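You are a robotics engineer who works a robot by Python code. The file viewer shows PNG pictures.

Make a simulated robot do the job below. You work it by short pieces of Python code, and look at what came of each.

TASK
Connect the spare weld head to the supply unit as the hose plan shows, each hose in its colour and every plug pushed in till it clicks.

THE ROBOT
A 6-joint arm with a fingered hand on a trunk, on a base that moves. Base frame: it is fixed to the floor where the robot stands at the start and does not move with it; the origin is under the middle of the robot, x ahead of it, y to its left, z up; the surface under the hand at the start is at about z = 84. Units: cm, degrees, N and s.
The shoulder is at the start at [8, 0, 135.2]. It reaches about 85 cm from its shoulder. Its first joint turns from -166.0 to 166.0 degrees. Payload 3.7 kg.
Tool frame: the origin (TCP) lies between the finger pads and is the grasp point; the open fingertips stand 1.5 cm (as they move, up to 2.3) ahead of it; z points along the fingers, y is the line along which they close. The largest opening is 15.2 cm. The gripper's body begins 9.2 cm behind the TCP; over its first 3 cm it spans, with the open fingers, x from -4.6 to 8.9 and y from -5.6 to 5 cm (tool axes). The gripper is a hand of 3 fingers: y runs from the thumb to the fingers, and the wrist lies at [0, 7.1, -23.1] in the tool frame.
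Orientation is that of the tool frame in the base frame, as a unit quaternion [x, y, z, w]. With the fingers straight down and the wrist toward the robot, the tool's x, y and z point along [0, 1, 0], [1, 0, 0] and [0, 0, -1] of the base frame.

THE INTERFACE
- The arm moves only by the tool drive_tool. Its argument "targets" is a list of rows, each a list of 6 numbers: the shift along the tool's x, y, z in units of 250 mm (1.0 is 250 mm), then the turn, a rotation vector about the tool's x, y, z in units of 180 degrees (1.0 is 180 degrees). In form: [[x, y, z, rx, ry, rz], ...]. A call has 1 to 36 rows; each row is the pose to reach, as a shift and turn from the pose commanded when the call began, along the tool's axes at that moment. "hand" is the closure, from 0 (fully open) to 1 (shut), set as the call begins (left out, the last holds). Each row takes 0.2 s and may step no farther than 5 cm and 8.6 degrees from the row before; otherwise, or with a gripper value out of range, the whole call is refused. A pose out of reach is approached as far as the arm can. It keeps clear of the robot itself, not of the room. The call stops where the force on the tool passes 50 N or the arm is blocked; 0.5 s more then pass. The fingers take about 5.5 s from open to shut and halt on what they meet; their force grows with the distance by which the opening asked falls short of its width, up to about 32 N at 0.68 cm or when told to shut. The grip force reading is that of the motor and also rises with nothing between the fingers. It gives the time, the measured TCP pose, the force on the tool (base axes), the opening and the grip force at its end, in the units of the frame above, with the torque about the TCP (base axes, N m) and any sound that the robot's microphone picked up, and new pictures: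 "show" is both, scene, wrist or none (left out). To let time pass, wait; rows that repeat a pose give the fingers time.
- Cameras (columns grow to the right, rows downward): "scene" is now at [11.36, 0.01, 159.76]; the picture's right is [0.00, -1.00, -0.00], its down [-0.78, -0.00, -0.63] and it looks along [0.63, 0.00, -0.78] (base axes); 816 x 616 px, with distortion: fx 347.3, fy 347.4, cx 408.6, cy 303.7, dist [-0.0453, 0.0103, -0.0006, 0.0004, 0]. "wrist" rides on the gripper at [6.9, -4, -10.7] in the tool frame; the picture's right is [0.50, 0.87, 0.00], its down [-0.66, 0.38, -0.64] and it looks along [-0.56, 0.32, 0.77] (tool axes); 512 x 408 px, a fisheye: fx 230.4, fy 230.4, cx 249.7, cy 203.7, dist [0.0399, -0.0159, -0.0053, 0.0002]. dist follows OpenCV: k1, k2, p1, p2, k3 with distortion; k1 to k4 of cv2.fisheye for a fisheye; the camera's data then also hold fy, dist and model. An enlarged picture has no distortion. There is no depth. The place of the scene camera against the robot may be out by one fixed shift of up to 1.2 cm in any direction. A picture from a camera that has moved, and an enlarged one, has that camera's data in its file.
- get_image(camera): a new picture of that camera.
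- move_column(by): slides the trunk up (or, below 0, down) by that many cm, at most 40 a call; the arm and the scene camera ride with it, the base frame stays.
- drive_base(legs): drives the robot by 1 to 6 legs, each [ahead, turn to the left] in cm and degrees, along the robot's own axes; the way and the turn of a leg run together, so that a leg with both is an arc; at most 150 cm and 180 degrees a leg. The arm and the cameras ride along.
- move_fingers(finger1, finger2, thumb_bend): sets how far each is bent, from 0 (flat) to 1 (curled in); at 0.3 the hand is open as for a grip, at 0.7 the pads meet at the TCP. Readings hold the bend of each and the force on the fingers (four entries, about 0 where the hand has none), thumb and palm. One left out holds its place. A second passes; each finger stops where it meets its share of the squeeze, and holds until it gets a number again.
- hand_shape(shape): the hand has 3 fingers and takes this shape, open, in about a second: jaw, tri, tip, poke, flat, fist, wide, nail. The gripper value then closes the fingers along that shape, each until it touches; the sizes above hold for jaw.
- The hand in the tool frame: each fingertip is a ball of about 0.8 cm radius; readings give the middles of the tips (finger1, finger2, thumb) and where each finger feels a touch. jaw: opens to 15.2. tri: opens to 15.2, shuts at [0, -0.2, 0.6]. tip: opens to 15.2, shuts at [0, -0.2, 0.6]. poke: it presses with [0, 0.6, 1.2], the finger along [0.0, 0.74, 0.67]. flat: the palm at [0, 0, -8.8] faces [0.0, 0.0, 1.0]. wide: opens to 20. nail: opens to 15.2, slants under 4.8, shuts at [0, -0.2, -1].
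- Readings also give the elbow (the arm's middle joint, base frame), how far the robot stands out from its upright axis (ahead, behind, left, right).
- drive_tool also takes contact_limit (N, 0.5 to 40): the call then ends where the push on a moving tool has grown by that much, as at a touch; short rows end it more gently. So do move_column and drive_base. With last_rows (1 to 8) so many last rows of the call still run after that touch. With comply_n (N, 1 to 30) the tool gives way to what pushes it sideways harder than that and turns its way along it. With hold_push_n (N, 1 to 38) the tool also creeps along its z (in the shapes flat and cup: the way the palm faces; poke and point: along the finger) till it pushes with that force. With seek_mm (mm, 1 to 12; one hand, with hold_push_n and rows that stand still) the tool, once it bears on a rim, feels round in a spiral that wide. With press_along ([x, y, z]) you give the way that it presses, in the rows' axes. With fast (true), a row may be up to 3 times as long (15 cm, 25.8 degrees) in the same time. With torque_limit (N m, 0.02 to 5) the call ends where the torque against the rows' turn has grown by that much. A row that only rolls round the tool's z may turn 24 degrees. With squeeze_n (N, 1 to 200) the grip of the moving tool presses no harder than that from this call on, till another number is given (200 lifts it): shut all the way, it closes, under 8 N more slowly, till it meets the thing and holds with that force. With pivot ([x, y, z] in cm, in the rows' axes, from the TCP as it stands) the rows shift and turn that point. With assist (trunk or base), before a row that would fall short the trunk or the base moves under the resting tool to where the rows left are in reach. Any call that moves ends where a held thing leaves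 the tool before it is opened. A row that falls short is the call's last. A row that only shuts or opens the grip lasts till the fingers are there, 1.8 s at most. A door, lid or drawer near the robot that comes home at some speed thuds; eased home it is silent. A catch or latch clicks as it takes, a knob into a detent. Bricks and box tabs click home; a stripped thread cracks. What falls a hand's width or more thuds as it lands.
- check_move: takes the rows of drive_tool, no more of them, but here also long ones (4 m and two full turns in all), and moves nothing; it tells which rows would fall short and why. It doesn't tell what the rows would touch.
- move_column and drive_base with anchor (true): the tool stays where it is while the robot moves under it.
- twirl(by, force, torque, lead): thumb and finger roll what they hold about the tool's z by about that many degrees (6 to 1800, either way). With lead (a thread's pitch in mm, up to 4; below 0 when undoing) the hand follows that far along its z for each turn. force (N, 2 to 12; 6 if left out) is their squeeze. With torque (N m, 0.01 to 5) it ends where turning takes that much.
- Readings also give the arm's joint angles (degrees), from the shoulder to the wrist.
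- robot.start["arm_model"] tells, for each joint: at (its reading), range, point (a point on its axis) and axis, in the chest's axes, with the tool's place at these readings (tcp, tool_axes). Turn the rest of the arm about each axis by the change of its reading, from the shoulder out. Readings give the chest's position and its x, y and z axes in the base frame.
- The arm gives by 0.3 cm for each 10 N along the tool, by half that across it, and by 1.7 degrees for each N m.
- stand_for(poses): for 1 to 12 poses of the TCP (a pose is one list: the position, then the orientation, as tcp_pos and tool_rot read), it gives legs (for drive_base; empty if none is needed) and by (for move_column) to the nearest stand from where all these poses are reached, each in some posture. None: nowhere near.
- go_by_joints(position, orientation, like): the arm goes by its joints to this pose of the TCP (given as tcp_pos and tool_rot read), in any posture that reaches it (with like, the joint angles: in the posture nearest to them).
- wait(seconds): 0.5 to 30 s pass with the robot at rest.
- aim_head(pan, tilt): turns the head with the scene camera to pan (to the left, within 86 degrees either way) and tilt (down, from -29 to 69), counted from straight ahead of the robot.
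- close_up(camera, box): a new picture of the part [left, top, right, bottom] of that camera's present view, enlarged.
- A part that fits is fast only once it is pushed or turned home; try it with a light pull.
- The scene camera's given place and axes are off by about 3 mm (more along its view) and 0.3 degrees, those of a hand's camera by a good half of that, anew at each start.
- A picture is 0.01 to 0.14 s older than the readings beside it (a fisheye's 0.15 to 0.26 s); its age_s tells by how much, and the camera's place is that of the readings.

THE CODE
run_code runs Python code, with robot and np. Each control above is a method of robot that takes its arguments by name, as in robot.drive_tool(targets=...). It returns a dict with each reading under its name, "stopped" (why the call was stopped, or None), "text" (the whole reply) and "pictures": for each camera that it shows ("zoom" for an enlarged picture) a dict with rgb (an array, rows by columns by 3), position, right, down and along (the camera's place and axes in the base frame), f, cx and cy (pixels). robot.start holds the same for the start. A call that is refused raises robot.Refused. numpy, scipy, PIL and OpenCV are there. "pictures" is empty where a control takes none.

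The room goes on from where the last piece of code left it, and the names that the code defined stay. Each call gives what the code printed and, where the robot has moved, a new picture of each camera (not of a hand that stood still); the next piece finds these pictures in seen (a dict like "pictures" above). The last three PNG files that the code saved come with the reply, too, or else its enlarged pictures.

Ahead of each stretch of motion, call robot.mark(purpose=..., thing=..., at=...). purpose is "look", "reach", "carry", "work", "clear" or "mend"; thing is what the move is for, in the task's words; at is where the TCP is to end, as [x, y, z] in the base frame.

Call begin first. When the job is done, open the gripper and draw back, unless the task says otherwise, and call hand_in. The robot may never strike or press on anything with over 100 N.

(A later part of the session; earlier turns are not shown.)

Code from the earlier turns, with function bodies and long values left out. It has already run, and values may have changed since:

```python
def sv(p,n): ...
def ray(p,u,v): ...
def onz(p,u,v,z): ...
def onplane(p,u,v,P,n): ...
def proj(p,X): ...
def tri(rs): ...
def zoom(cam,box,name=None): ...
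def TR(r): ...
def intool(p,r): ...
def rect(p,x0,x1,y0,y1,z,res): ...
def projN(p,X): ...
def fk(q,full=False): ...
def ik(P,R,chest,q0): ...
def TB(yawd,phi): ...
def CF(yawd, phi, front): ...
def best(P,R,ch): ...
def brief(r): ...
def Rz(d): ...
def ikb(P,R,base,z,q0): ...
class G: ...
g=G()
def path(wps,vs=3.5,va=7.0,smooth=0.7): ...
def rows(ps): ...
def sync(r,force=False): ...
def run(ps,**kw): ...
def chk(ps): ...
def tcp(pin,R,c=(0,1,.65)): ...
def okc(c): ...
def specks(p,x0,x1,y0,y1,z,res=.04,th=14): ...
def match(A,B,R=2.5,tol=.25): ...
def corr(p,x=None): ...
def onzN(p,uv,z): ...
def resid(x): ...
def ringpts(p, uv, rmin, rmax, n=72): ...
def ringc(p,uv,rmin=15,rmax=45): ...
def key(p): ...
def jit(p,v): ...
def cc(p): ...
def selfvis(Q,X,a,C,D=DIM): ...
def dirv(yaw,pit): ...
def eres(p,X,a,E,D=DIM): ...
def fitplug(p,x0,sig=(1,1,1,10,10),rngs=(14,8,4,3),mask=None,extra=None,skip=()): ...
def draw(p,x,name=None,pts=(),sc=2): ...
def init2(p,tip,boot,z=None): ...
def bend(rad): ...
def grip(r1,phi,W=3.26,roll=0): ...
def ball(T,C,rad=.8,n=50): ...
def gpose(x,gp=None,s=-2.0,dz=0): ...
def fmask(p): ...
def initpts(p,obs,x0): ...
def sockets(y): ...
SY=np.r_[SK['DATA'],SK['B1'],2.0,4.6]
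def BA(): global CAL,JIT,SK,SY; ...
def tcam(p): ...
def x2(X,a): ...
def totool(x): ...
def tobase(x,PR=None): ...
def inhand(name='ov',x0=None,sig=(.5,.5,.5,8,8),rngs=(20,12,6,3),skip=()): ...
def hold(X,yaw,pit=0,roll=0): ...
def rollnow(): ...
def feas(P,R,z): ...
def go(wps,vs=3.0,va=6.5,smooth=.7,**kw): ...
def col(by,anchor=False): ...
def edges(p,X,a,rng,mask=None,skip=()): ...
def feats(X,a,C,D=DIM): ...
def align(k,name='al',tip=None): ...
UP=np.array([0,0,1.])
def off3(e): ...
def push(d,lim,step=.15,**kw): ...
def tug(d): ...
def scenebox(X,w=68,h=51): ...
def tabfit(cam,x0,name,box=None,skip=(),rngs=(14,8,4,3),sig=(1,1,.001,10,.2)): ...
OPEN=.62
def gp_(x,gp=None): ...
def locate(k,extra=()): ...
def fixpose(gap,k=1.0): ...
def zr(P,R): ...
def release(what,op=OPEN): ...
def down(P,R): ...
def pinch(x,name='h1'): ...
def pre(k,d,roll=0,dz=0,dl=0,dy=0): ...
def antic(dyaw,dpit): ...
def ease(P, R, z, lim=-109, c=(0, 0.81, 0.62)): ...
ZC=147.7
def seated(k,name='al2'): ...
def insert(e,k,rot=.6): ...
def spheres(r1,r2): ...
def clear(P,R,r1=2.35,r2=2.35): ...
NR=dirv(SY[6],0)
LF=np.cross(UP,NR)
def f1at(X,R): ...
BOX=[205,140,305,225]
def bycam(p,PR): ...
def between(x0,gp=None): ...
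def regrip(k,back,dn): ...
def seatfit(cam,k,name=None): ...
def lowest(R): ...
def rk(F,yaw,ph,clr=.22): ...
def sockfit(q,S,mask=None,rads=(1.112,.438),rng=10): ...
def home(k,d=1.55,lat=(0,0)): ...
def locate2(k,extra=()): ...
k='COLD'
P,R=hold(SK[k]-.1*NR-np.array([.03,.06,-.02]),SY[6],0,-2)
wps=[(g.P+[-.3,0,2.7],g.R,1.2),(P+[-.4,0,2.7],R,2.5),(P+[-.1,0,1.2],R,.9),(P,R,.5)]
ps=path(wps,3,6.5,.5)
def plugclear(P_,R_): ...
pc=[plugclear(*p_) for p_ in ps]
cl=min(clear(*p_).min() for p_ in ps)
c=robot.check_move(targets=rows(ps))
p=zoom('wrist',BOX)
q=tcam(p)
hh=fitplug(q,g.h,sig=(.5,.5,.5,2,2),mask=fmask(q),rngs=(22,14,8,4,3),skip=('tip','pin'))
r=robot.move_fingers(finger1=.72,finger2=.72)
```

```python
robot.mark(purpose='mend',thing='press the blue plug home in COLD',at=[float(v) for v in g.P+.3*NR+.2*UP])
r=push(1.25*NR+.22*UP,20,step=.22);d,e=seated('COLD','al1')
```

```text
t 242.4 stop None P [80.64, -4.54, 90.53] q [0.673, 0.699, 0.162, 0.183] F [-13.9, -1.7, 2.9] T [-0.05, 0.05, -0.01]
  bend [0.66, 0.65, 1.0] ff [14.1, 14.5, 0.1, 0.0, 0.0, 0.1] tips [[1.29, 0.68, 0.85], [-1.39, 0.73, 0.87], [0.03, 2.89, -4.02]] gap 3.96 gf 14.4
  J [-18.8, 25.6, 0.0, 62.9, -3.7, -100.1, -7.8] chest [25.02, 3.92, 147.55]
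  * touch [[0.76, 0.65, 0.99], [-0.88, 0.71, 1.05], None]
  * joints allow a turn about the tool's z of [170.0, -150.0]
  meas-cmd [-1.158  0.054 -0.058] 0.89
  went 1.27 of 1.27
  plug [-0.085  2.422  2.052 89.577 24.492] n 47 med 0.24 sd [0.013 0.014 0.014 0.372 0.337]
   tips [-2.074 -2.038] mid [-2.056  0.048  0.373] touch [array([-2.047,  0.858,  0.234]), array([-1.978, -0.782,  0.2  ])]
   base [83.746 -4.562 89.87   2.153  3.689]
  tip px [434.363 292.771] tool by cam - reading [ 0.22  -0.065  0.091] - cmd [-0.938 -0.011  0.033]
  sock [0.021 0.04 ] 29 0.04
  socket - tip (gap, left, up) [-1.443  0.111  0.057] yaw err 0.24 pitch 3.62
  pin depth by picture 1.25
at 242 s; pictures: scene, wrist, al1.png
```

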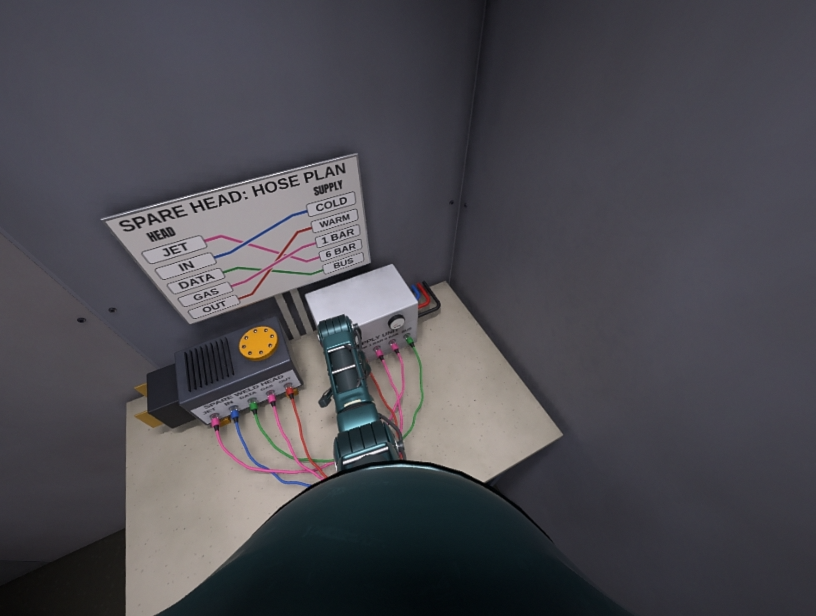

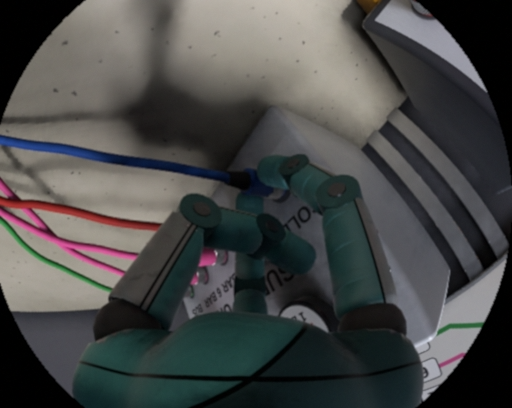

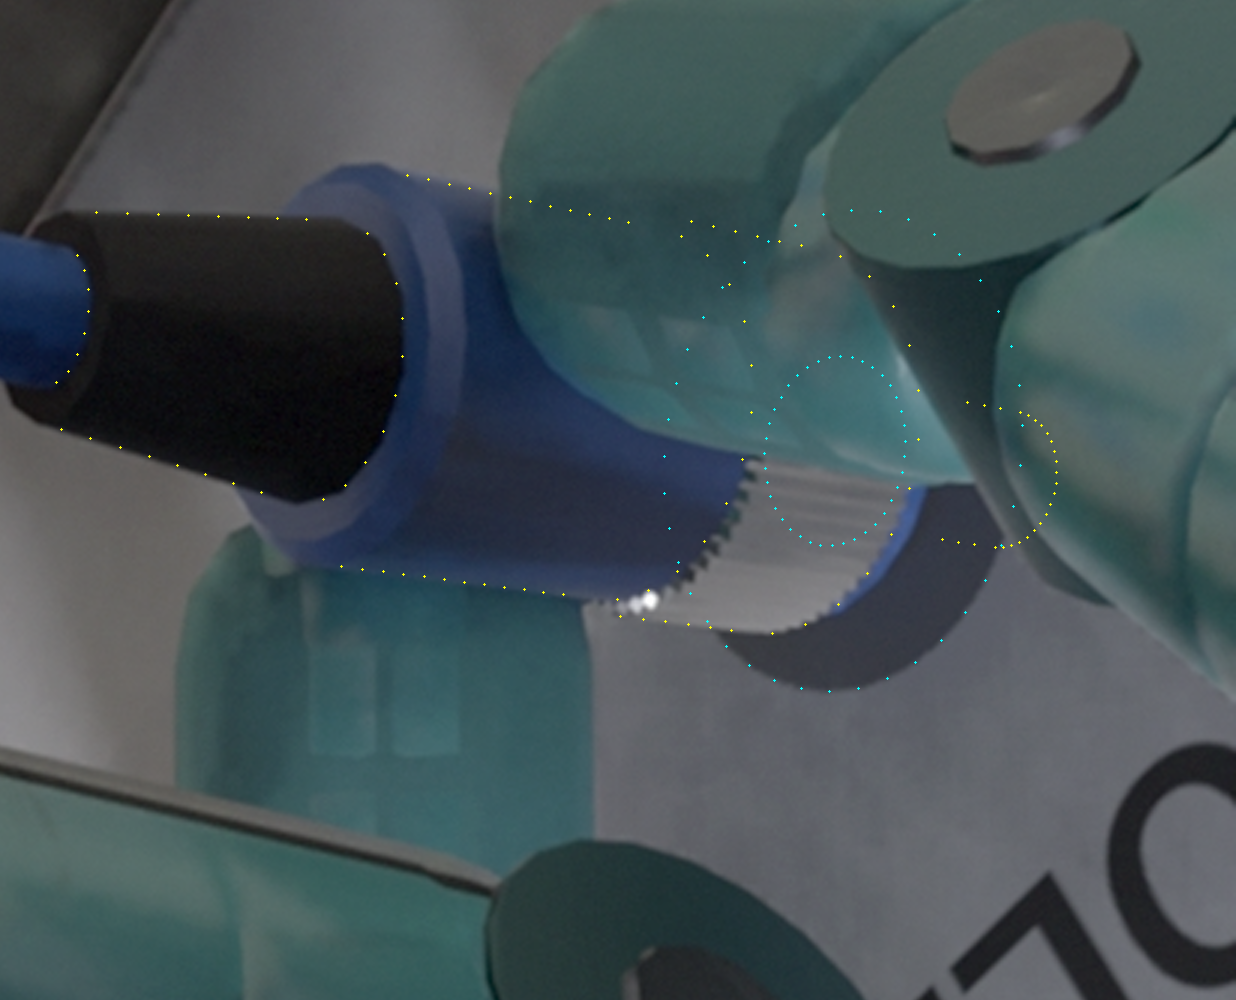

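```python
r=push(.4*NR+.33*UP-.08*LF,8,step=.18);d,e=seated('COLD','al1')
```

```text
t 243.5 stop None P [81.18, -4.51, 90.94] q [0.671, 0.699, 0.164, 0.182] F [-13.0, 0.3, 4.6] T [0.0, 0.03, 0.01]
  bend [0.66, 0.66, 0.99] ff [13.6, 13.0, 0.0, 0.1, 0.0, 0.0] tips [[1.19, 0.61, 0.74], [-1.35, 0.65, 0.82], [-0.04, 2.98, -4.0]] gap 3.92 gf 13.6
  J [-18.8, 26.6, 0.0, 62.0, -3.6, -100.0, -7.8] chest [24.99, 4.01, 147.58]
  * touch [[0.65, 0.72, 1.04], [-0.87, 0.58, 0.99], None]
  * joints allow a turn about the tool's z of [170.0, -150.0]
  meas-cmd [-1.02   0.15   0.022] 0.69
  went 0.52 of 0.52
  plug [ -0.364   1.447   2.138 105.971  40.529] n 34 med 0.41 sd [0.012 0.072 0.05  1.396 0.997]
   tips [-1.845 -1.233] mid [-1.539  0.048  0.471] touch [array([-1.457,  0.775,  0.2  ]), array([-1.274, -0.725,  0.422])]
   base [ 83.48   -4.841  89.757 -10.989 -12.599]
  tip px [343.298 271.093] tool by cam - reading [ 0.221  0.012 -0.034] - cmd [-0.8    0.163 -0.012]
  sock [0.193 0.175] 28 0.14
  socket - tip (gap, left, up) [-1.112  0.768  0.781] yaw err -13.01 pitch -12.55
  pin depth by picture -0.29
at 243 s; pictures: scene, wrist, al1.png
```

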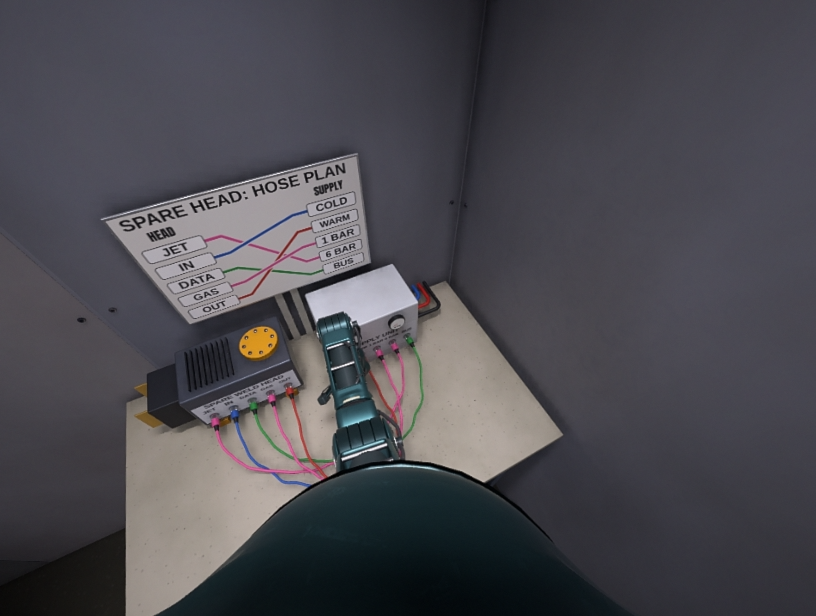

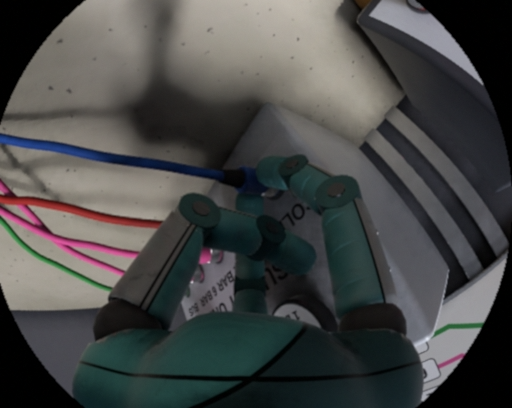

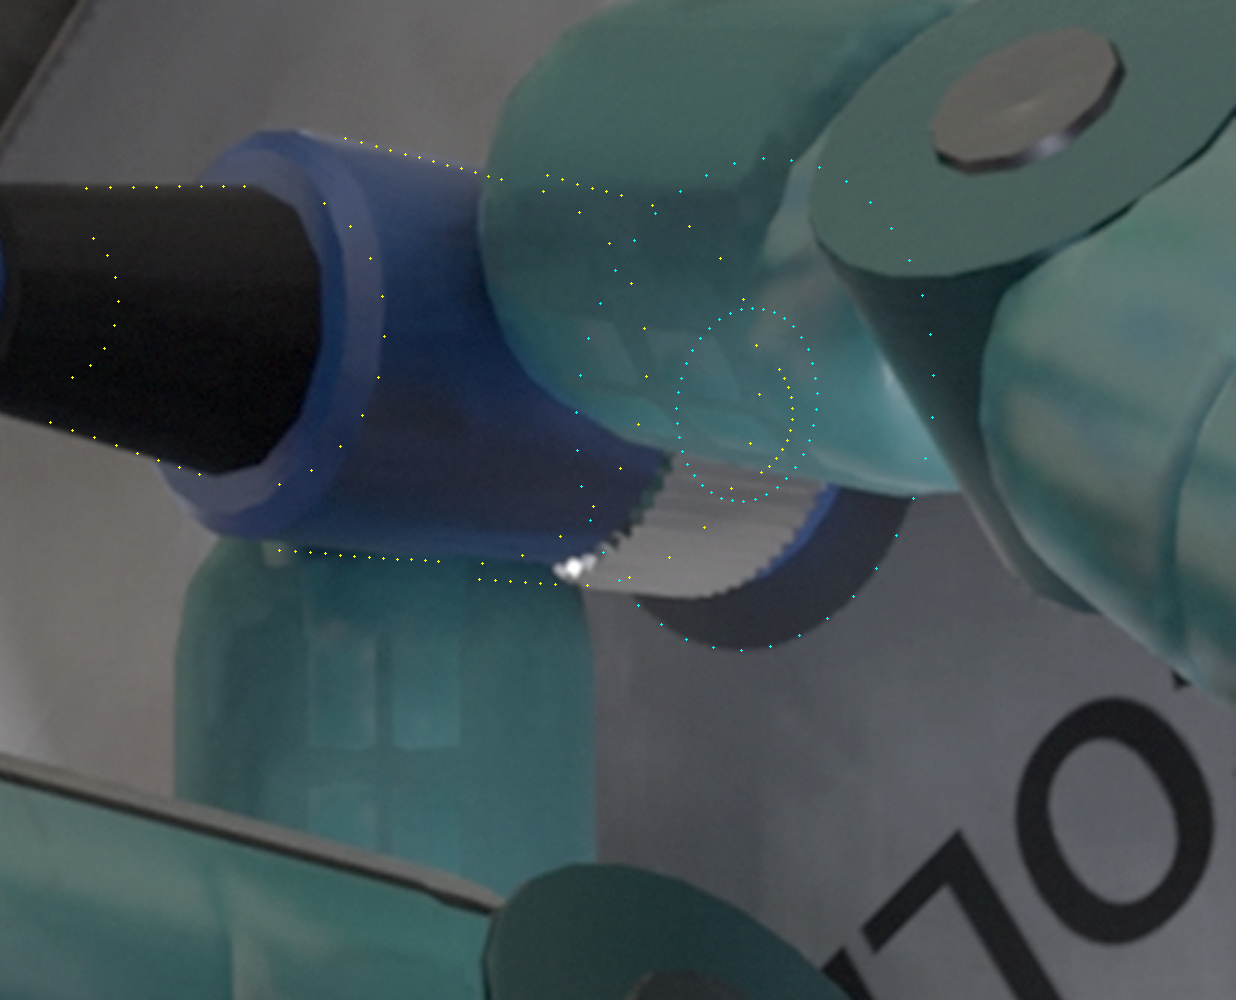

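```python
robot.mark(purpose='clear',thing='blue plug in COLD',at=[float(v) for v in g.P-.9*NR])
r=run([(g.P-NR*.9*(i+1)/2,g.R) for i in range(2)])
release('blue plug in COLD')
I=seatfit('wrist','COLD','s1')
```

```text
t 244.1 stop None P [81.25, -4.57, 90.98] q [0.671, 0.698, 0.169, 0.184] F [-1.4, 1.6, 1.4] T [-0.01, 0.01, 0.04]
  bend [0.66, 0.66, 1.0] ff [9.6, 8.6, 0.1, 0.1, 0.0, 0.1] tips [[1.19, 0.61, 0.74], [-1.31, 0.63, 0.95], [-0.04, 2.98, -4.0]] gap 3.95 gf 9.7
  J [-18.5, 25.2, 0.0, 64.7, -3.3, -100.7, -8.2] chest [25.43, 3.97, 147.54]
  * touch [[0.63, 0.63, 1.02], [-0.66, 0.58, 1.11], None]
  * joints allow a turn about the tool's z of [180.0, -150.0]
  meas-cmd [-0.051  0.121  0.062] 0.32
t 245.1 stop None P [81.16, -4.6, 90.88] q [0.671, 0.698, 0.169, 0.185] F [-0.5, 0.1, -0.2] T [-0.01, 0.04, -0.01]
  bend [0.62, 0.62, 0.99] ff [0.0, 0.0, 0.1, 0.0, 0.0, 0.0] tips [[2.13, 1.21, 0.65], [-2.09, 1.2, 0.7], [-0.04, 2.98, -4.0]] gap 3.91 gf 0.0
  J [-18.4, 25.2, 0.0, 64.5, -3.4, -100.5, -8.2] chest [25.39, 3.95, 147.54]
  * mean force [-0.52, 0.15, 0.11]
  meas-cmd [-0.141  0.091 -0.038] 0.25
  plug [83.87  -4.568 90.096  2.136  1.434] n 89 med 0.28 sd [0.004 0.011 0.01  0.203 0.194]
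  sock [-0.037  0.046] 35 0.01
  plug [83.866 -4.57  90.088  2.03   1.228] n 89 med 0.27 sd [0.019 0.004 0.004 0.243 0.275]
COLD gap to panel 0.004 yaw 0.1 pitch 1.2
at 245 s; pictures: scene, wrist, s1.png
```

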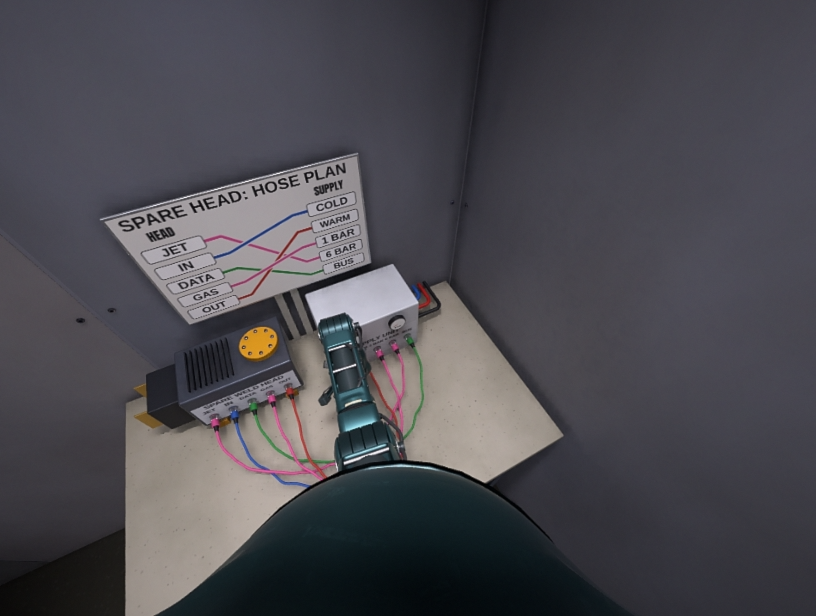

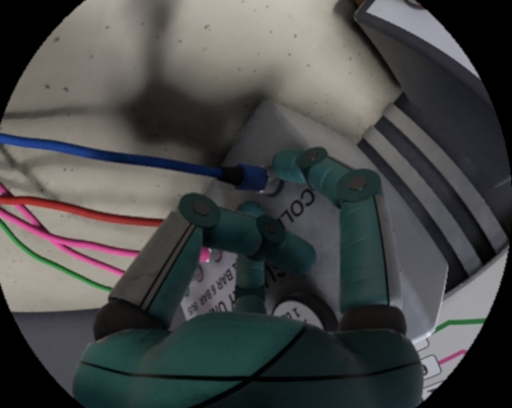

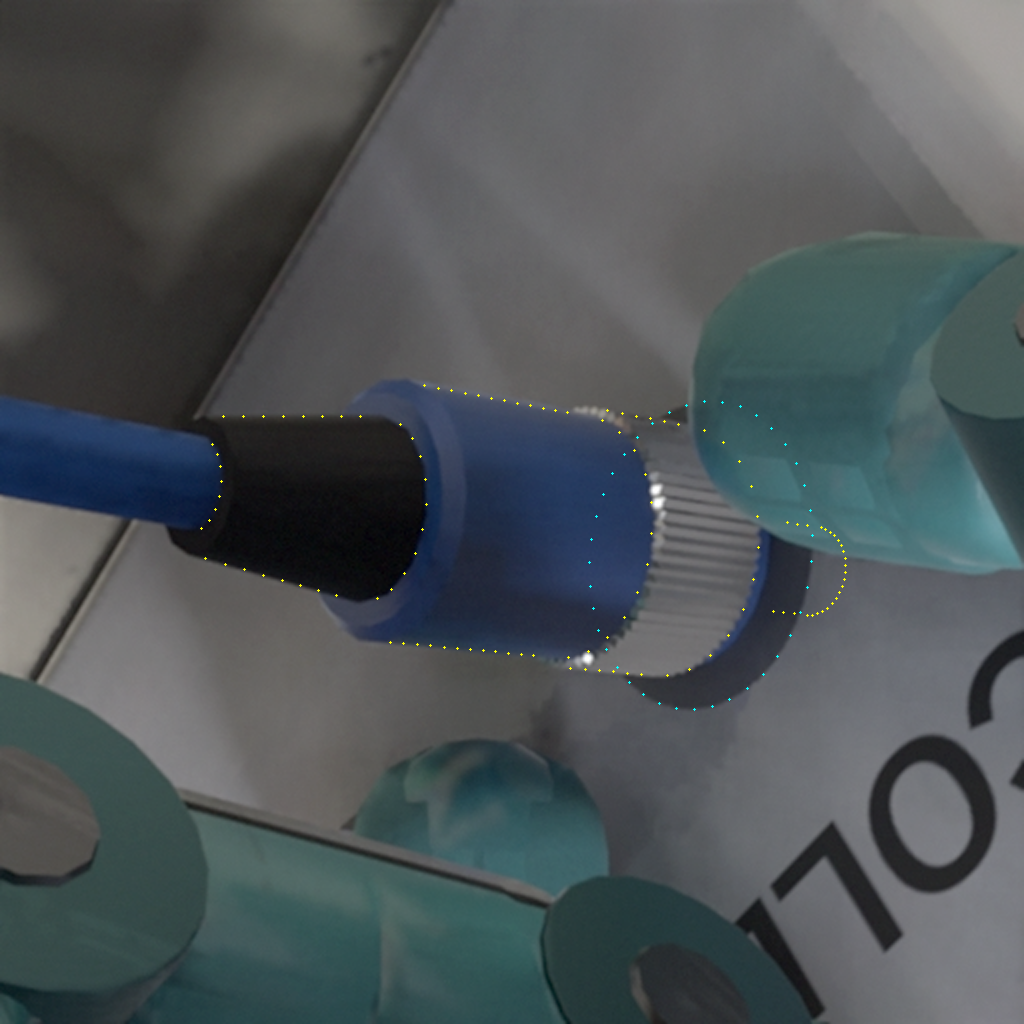

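```python
w1=[(g.P+[-.7,0,2.6],g.R,1.5),ease(tcp([74,-7,98],TB(-8,33)),TB(-8,33),ZC)]
w2=[ease(tcp([68,-19,100.5],TB(-30,36)),TB(-30,36),ZC),ease(tcp([58,-31,102],TB(-52,38)),TB(-52,38),ZC)]
ps=path(w1+w2,3,6.5,.7);cl=[float(clear(*p_).min()) for p_ in ps];c=robot.check_move(targets=rows(ps));print(len(ps),cl,c['text']);assert min(cl)>.2 and okc(c)
robot.mark(purpose='clear',thing='connected hoses',at=w2[-1][0].tolist())
r=go(w1);r=go(w2,hand=0)
for k_ in ('COLD','WARM','B1','B6','BUS','OUT','GAS','DATA','IN','JET'):
    import io,contextlib
    s=io.StringIO()
    with contextlib.redirect_stdout(s): seatfit('scene',k_)
    print(s.getvalue().strip().split('\n')[-1])
zoom('scene',[320,300,440,390],'sup');zoom('scene',[190,350,320,447],'head');zoom('scene',[190,315,450,510],'all')
```

```text
lean 10
  lean 12
  lean 12
17 [0.2, 0.6, 1.6, 3.6, 5.9, 8.0, 9.5, 10.7, 11.8, 13.0, 14.3, 16.0, 17.7, 19.4, 21.2, 22.4, 23.1] every row is in reach
fingertips at the last pose, as now bent (base frame): [[59.7, -29.8, 102.2], [56.3, -32.4, 102.2], [56.5, -29.1, 106.6]]
Traceback (most recent call last):
  File "code111", line 3, in <module>
    ps=path(w1+w2,3,6.5,.7);cl=[float(clear(*p_).min()) for p_ in ps];c=robot.check_move(targets=rows(ps));print(len(ps),cl,c['text']);assert min(cl)>.2 and okc(c)
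                                                                                                                                              ^^^^^^^^^^^^^^^^^^^^^
AssertionError
at 245 s; pictures: scene, wrist
```

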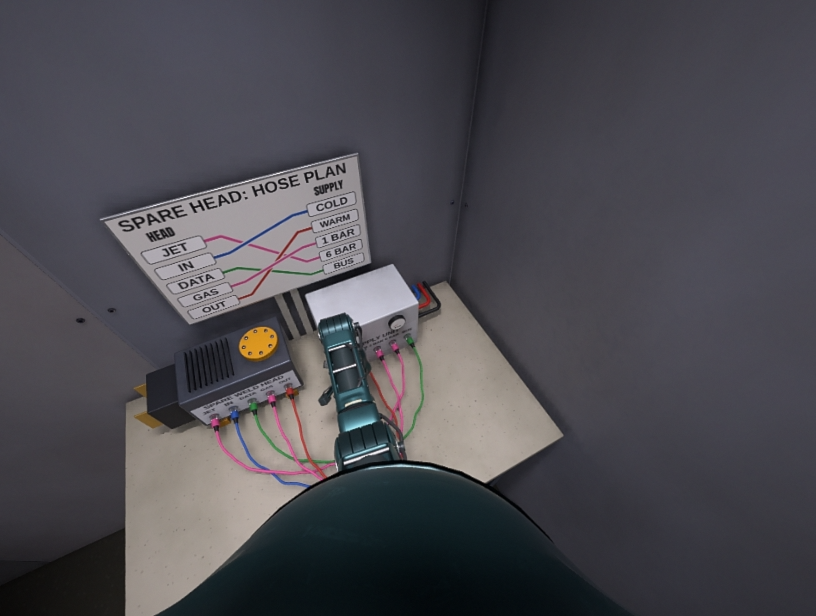

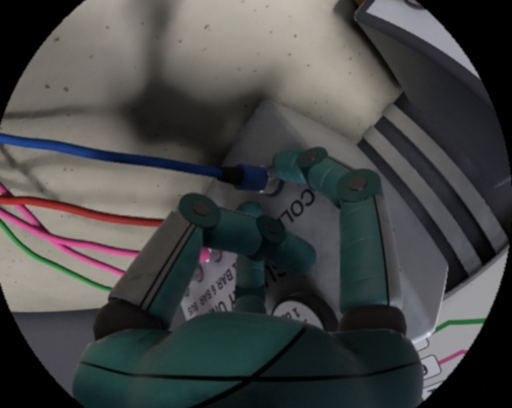

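```python
import io,contextlib
w1[0]=(g.P+[-1.6,0,2.5],g.R,1.5)
cl=[float(clear(*p_).min()) for p_ in path(w1,3,6.5,.7)];print(cl);assert min(cl)>0 and np.all(np.diff(cl)>=0)
robot.mark(purpose='clear',thing='connected hoses',at=w2[-1][0].tolist())
r=go(w1);r=go(w2,hand=0)
for k_ in ('COLD','WARM','B1','B6','BUS','OUT','GAS','DATA','IN','JET'):
    s=io.StringIO()
    with contextlib.redirect_stdout(s): seatfit('scene',k_)
    print(s.getvalue().strip().split('\n')[-1])
zoom('scene',[320,300,440,390],'sup');zoom('scene',[190,350,320,447],'head');_=zoom('scene',[190,315,450,510],'all')
```

```text
[0.4, 0.9, 2.1, 3.9, 6.1, 7.7, 8.5]
t 247.0 stop None P [72.69, -6.95, 97.92] q [0.703, 0.61, 0.237, 0.278] F [0.0, -0.3, -0.2] T [0.03, 0.03, 0.03]
  bend [0.62, 0.62, 1.0] ff [0.0, 0.0, 0.0, 0.0, 0.0, 0.0] tips [[1.99, 1.15, 0.71], [-1.97, 1.2, 0.71], [-0.04, 2.98, -4.0]] gap 3.86 gf 0.0
  J [-13.5, 1.7, 0.0, 109.2, -0.2, -108.0, -3.0] chest [25.41, 3.94, 147.54]
  * joints allow a turn about the tool's z of [170.0, -160.0]
  meas-cmd [-0.131 -0.116  0.097] 0.26
t 249.8 stop None P [57.2, -29.99, 101.61] q [0.858, 0.295, 0.138, 0.397] F [0.3, -0.1, 0.5] T [-0.04, 0.03, -0.02]
  bend [0.3, 0.3, 0.3] ff [0.0, 0.0, 0.1, 0.0, 0.0, 0.1] tips [[7.36, 4.25, 0.59], [-7.37, 4.2, 0.62], [-0.04, -8.4, 0.65]] gap 15.22 gf 0.1
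  J [26.5, -3.6, 0.0, 120.4, 0.1, -107.1, 0.8] chest [25.4, 3.92, 147.54]
  * joints allow a turn about the tool's z of [230.0, -240.0]
  meas-cmd [-0.084  0.093 -0.075] 0.29
COLD gap to panel -0.016 yaw 0.4 pitch 0.9
WARM gap to panel -0.012 yaw 1.2 pitch -0.9
B1 gap to panel -0.013 yaw -1.0 pitch -0.9
B6 gap to panel -0.021 yaw -1.0 pitch -0.6
BUS gap to panel -0.03 yaw -0.5 pitch -0.2
OUT gap to panel -0.034 yaw -0.3 pitch -0.3
GAS gap to panel -0.033 yaw -0.2 pitch -0.1
DATA gap to panel -0.049 yaw -0.0 pitch 0.0
IN gap to panel -0.045 yaw -0.1 pitch 0.3
JET gap to panel -0.049 yaw 0.1 pitch 0.1
at 250 s; pictures: scene, wrist, sup.png, head.png, all.png
```

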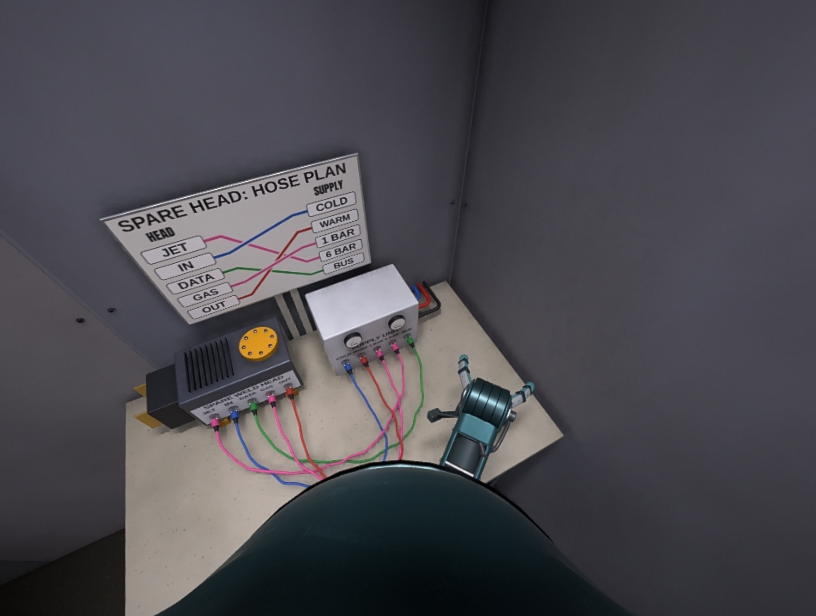

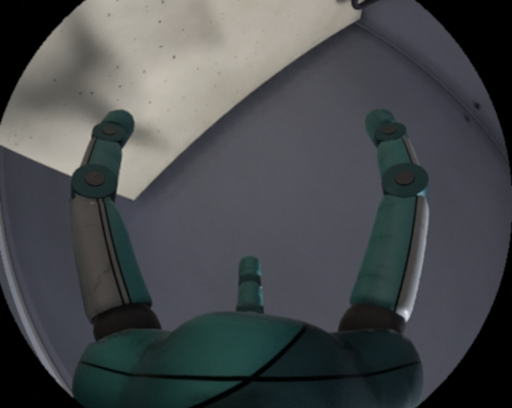

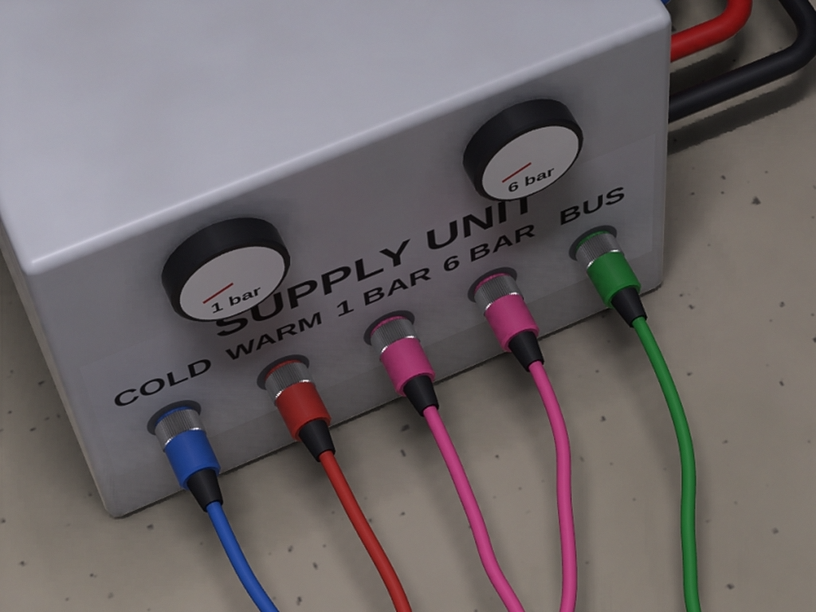

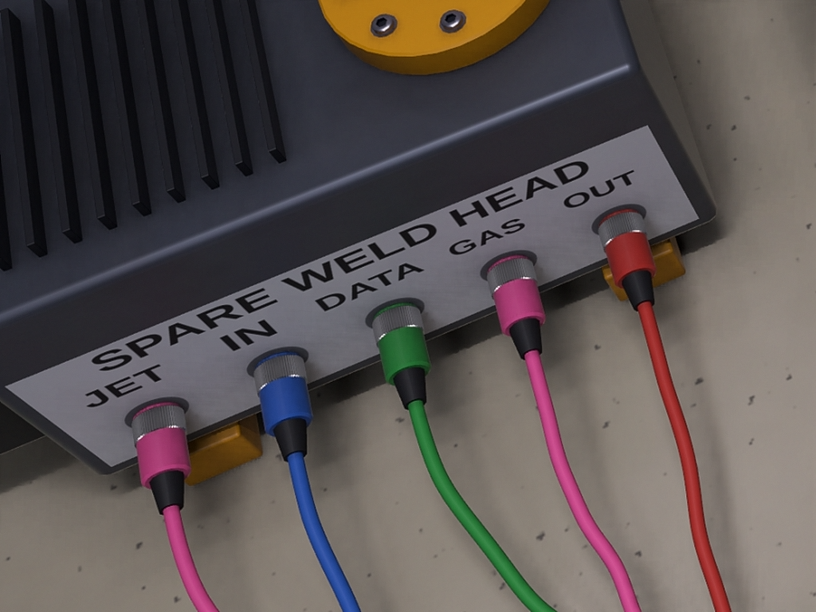

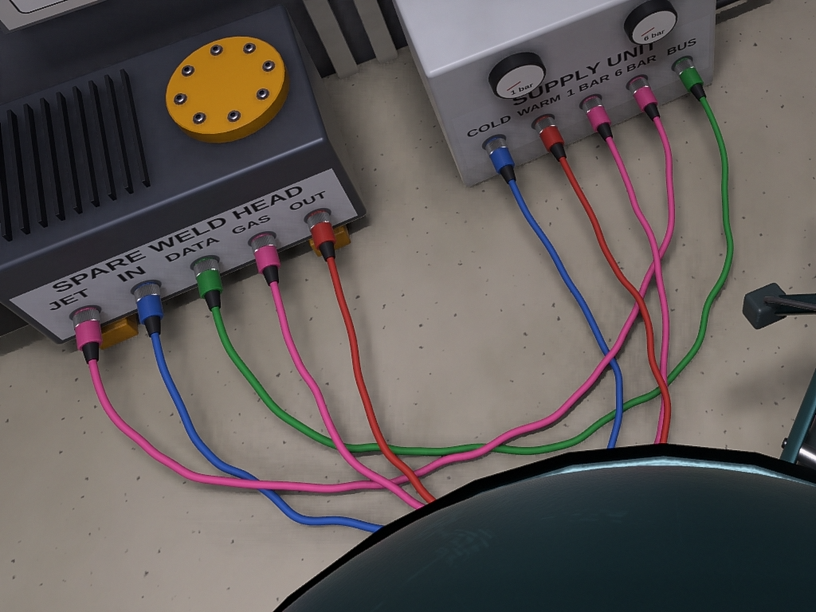

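```python
g.h=np.array([-.05,2.55,1.98,90,29.]);k='COLD'
P,R=hold(SK[k]-np.array([.03,.06,-.02]),SY[6],0,-2);P=P+[0,0,-.36]
wa=[ease(tcp([68,-18,99],TB(-28,34)),TB(-28,34),ZC),ease(tcp([77.5,-6,95.5],TB(-4,31)),TB(-4,31),ZC)]
wb=[(P+[-.5,0,2.9],R,2.5),(P+[-.1,0,1.2],R,.9),(P,R,.5)]
ps=path(wa+wb,3,6.5,.7);cl=min(clear(*p_).min() for p_ in ps);c=robot.check_move(targets=rows(ps));print(len(ps),cl,[float(plugclear(*p_)) for p_ in ps[-9:]],c['text']);assert cl>.3 and okc(c)
robot.mark(purpose='reach',thing='blue plug in COLD, for a light pull',at=P.tolist())
r=robot.move_fingers(finger1=OPEN,finger2=OPEN,thumb_bend=1.0);brief(r);sync(r)
```

```text
lean 10
  lean 6
19 0.7 [4.4, 3.46, 2.49, 1.69, 1.09, 0.68, 0.47, 0.4, 0.37] every row is in reach
fingertips at the last pose, as now bent (base frame): [[84.3, 2.9, 91.5], [84.8, -11.7, 92.0], [73.5, -5.0, 85.6]]
t 251.0 stop None P [57.21, -29.95, 101.58] q [0.858, 0.294, 0.137, 0.397] F [0.0, -0.5, 0.1] T [-0.01, -0.04, 0.0]
  bend [0.6, 0.6, 0.75] ff [0.0, 0.0, 0.1, 0.0, 0.1, 0.0] tips [[2.26, 1.35, 0.76], [-2.33, 1.34, 0.8], [0.01, 1.06, -1.43]] gap 1.67 gf 0.1
  J [26.4, -3.7, 0.0, 120.4, 0.0, -107.1, 0.9] chest [25.4, 3.94, 147.54]
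  * mean force [0.04, 0.08, 0.11]
  meas-cmd [-0.074  0.133 -0.105] 0.34
at 251 s; pictures: scene, wrist
```

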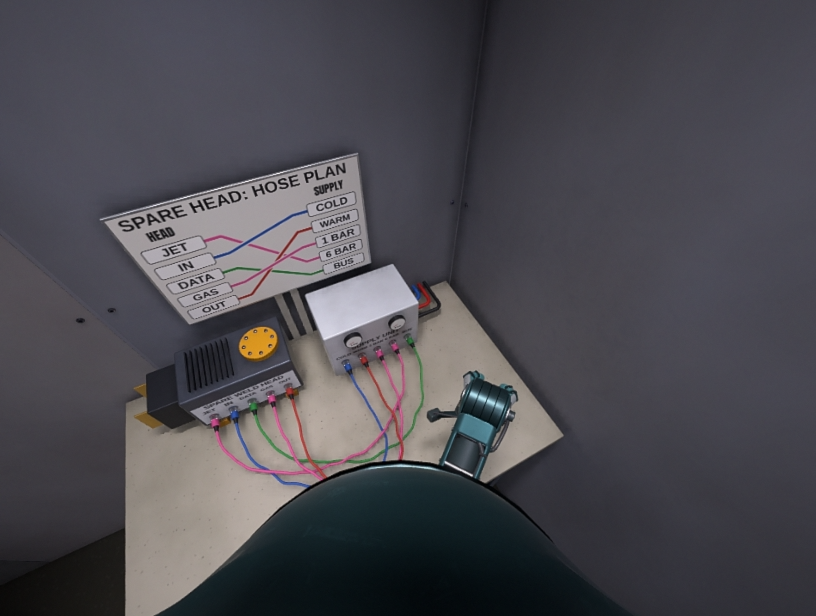

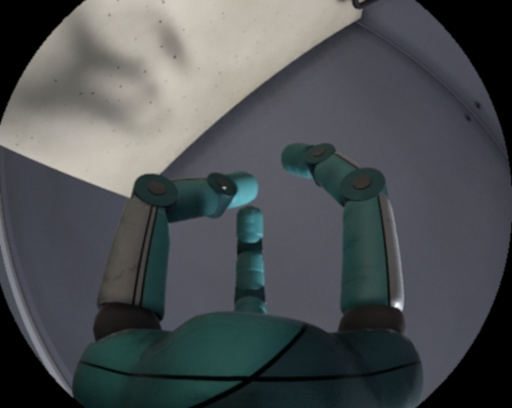

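```python
c=robot.check_move(targets=rows(ps));print(c['text'])
import re,json
tips=json.loads(re.search(r'\[\[.*\]\]',c['text']).group(0))
if tips[2][2]>94.5: r=go(wa+wb)
else:
    r=go(wa);assert r['fingertips'][2][2]<-3.7
    r=go(wb)
p=zoom('wrist',BOX);q=tcam(p);hh=fitplug(q,np.array([-.08,2.65,1.8,90,28.]),sig=(.5,.5,.5,2,2),mask=fmask(q),rngs=(22,14,8,4,3),skip=('tip','pin'));_=draw(q,hh,'h1')
```

```text
every row is in reach
fingertips at the last pose, as now bent (base frame): [[82.0, -2.2, 90.1], [82.2, -6.8, 90.2], [80.9, -4.5, 92.0]]
t 254.1 stop None P [76.23, -5.78, 95.52] q [0.693, 0.647, 0.214, 0.234] F [0.6, -0.1, -0.4] T [0.0, -0.01, -0.01]
  bend [0.62, 0.62, 1.0] ff [0.0, 0.0, 0.1, 0.0, 0.0, 0.0] tips [[2.11, 1.2, 0.7], [-2.1, 1.21, 0.65], [0.02, 3.0, -4.04]] gap 3.89 gf 0.0
  J [-15.4, 10.7, 0.0, 94.5, -0.6, -108.2, -5.5] chest [25.4, 3.94, 147.54]
  * joints allow a turn about the tool's z of [170.0, -160.0]
  meas-cmd [-0.075  0.136  0.084] 0.12
t 256.3 stop None P [80.6, -4.63, 90.2] q [0.671, 0.698, 0.169, 0.184] F [-0.3, -0.3, -0.2] T [-0.02, -0.02, 0.03]
  bend [0.62, 0.62, 1.0] ff [0.0, 0.0, 0.0, 0.0, 0.0, 0.0] tips [[2.11, 1.2, 0.7], [-2.1, 1.21, 0.65], [0.02, 3.0, -4.04]] gap 3.89 gf 0.1
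  J [-18.4, 24.0, 0.0, 65.0, -3.3, -99.6, -8.1] chest [25.42, 3.95, 147.54]
  * joints allow a turn about the tool's z of [180.0, -150.0]
  meas-cmd [-0.049  0.003 -0.008] 0.32
  plug [-0.028  2.753  1.735 89.782 27.986] n 81 med 0.24 sd [0.02  0.024 0.032 0.268 0.281]
at 256 s; pictures: scene, wrist, h1.png
```

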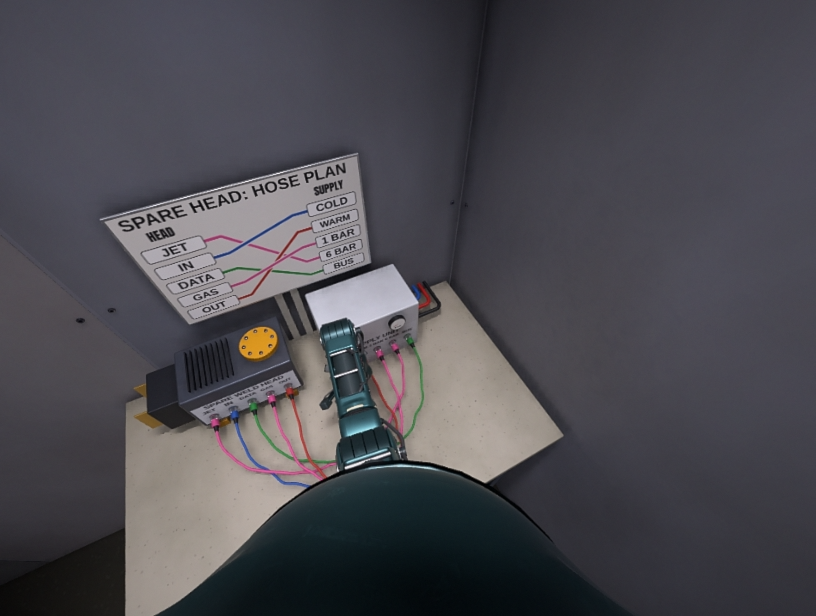

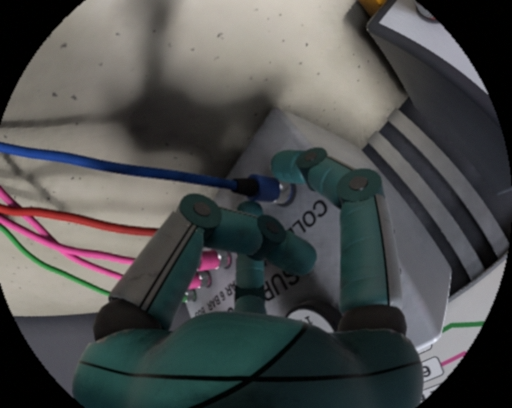

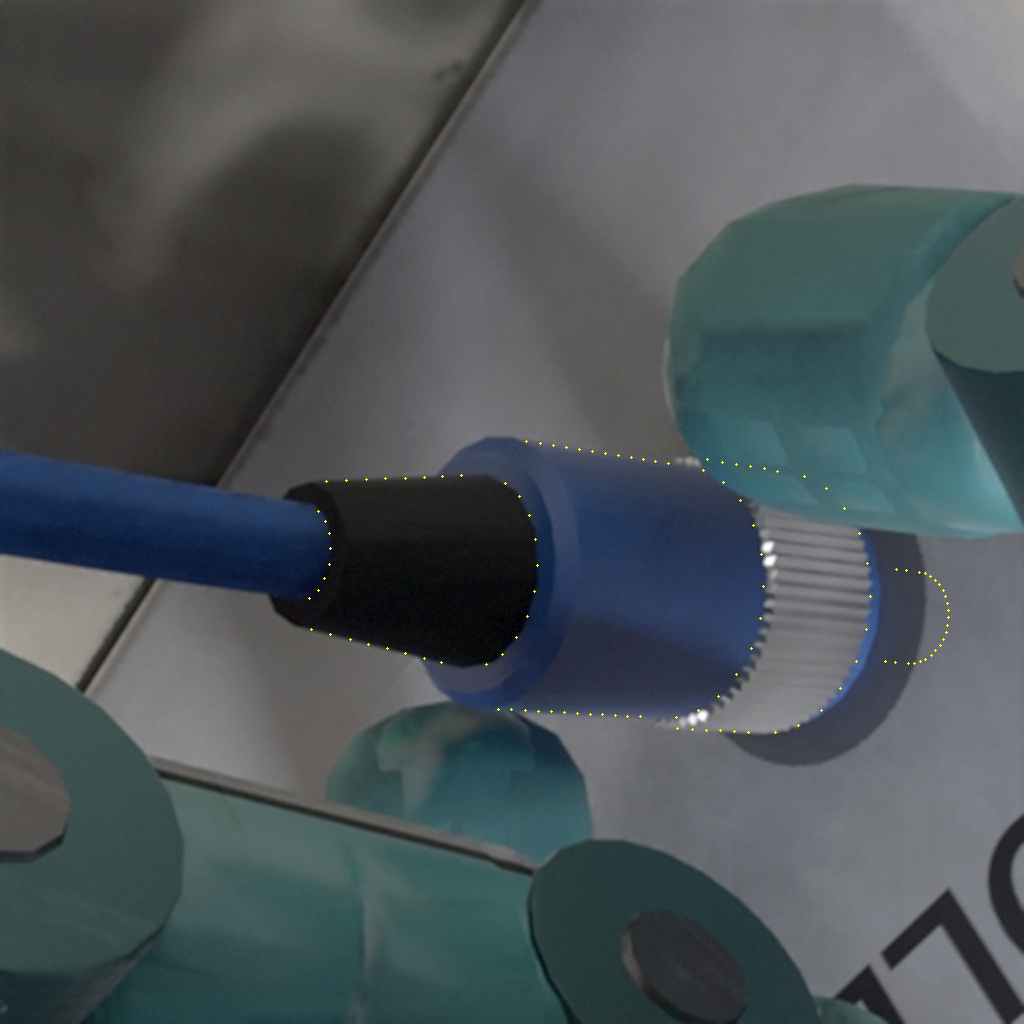

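```python
robot.mark(purpose='work',thing='light pull on the blue plug in COLD',at=[float(v) for v in g.P-.35*NR+.12*UP])
r=robot.move_fingers(finger1=.72,finger2=.72);brief(r);sync(r)
g.h=hh+[0,-.08,.15,0,-.5];seated('COLD','al1')
d=.36-.07*min(r['wrist_force'][0],1);up=float(np.clip(.05*r['wrist_force'][2],0,.2))
ps=[(g.P+(-NR*d+UP*up)*(i+1)/2,g.R) for i in range(2)];r=run(ps+[ps[-1]]*2);seated('COLD','al2')
```

```text
t 257.2 stop None P [80.58, -4.62, 90.33] q [0.671, 0.697, 0.169, 0.186] F [-1.2, 0.5, 4.0] T [0.04, -0.04, -0.03]
  bend [0.65, 0.64, 1.0] ff [10.2, 10.2, 0.0, 0.0, 0.0, 0.0] tips [[1.43, 0.72, 0.93], [-1.51, 0.81, 0.87], [0.02, 3.0, -4.04]] gap 4.04 gf 10.7
  J [-18.4, 23.9, 0.0, 65.3, -3.3, -99.7, -8.1] chest [25.34, 4.05, 147.6]
  * mean force [-0.33, -0.05, 1.63]
  * touch [[0.91, 0.83, 1.02], [-0.86, 0.8, 0.99], None]
  meas-cmd [-0.069  0.013  0.122] 0.29
  plug [-0.077  2.724  1.977 89.674 26.587] n 49 med 0.25 sd [0.012 0.012 0.014 0.305 0.261]
   tips [-2.253 -2.215] mid [-2.234  0.048  0.087] touch [array([-2.117,  0.998,  0.011]), array([-2.167, -0.772,  0.02 ])]
   base [83.923 -4.611 89.928  2.067  2.469]
  tip px [450.377 301.442] tool by cam - reading [0.039 0.078 0.004] - cmd [-0.03   0.091  0.126]
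  sock [ 0.067 -0.042] 33 0.02
  socket - tip (gap, left, up) [-1.445  0.058  0.016] yaw err 0.22 pitch 2.58
  pin depth by picture 1.34
t 258.3 stop None P [80.55, -4.63, 90.46] q [0.671, 0.697, 0.17, 0.187] F [4.8, -0.6, -0.2] T [0.02, -0.02, 0.0]
  bend [0.65, 0.64, 1.0] ff [7.6, 8.1, 0.1, 0.0, 0.0, 0.0] tips [[1.43, 0.72, 0.93], [-1.48, 0.9, 0.85], [0.02, 3.0, -4.04]] gap 4.04 gf 7.3
  J [-18.4, 23.3, 0.0, 66.6, -3.3, -100.3, -8.1] chest [25.41, 4.11, 147.59]
  * mean force [4.45, -0.36, 0.6]
  * touch [[0.91, 0.78, 1.1], [-0.88, 0.75, 1.02], None]
  * joints allow a turn about the tool's z of [180.0, -150.0]
  meas-cmd [0.345 0.018 0.052] 0.36
  plug [-0.073  2.725  2.074 89.959 27.034] n 51 med 0.22 sd [0.012 0.012 0.014 0.31  0.256]
   tips [-2.305 -2.183] mid [-2.244  0.049  0.184] touch [array([-2.175,  0.984, -0.016]), array([-2.239, -0.806,  0.041])]
   base [83.942 -4.619 89.983  1.799  2.188]
  tip px [449.094 297.121] tool by cam - reading [-0.097  0.004  0.11 ] - cmd [0.248 0.022 0.162]
  sock [-0.097  0.051] 30 0.01
  socket - tip (gap, left, up) [-1.325 -0.01  -0.039] yaw err -0.18 pitch 2.22
  pin depth by picture 1.32
at 258 s; pictures: scene, wrist, al1.png, al2.png
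```

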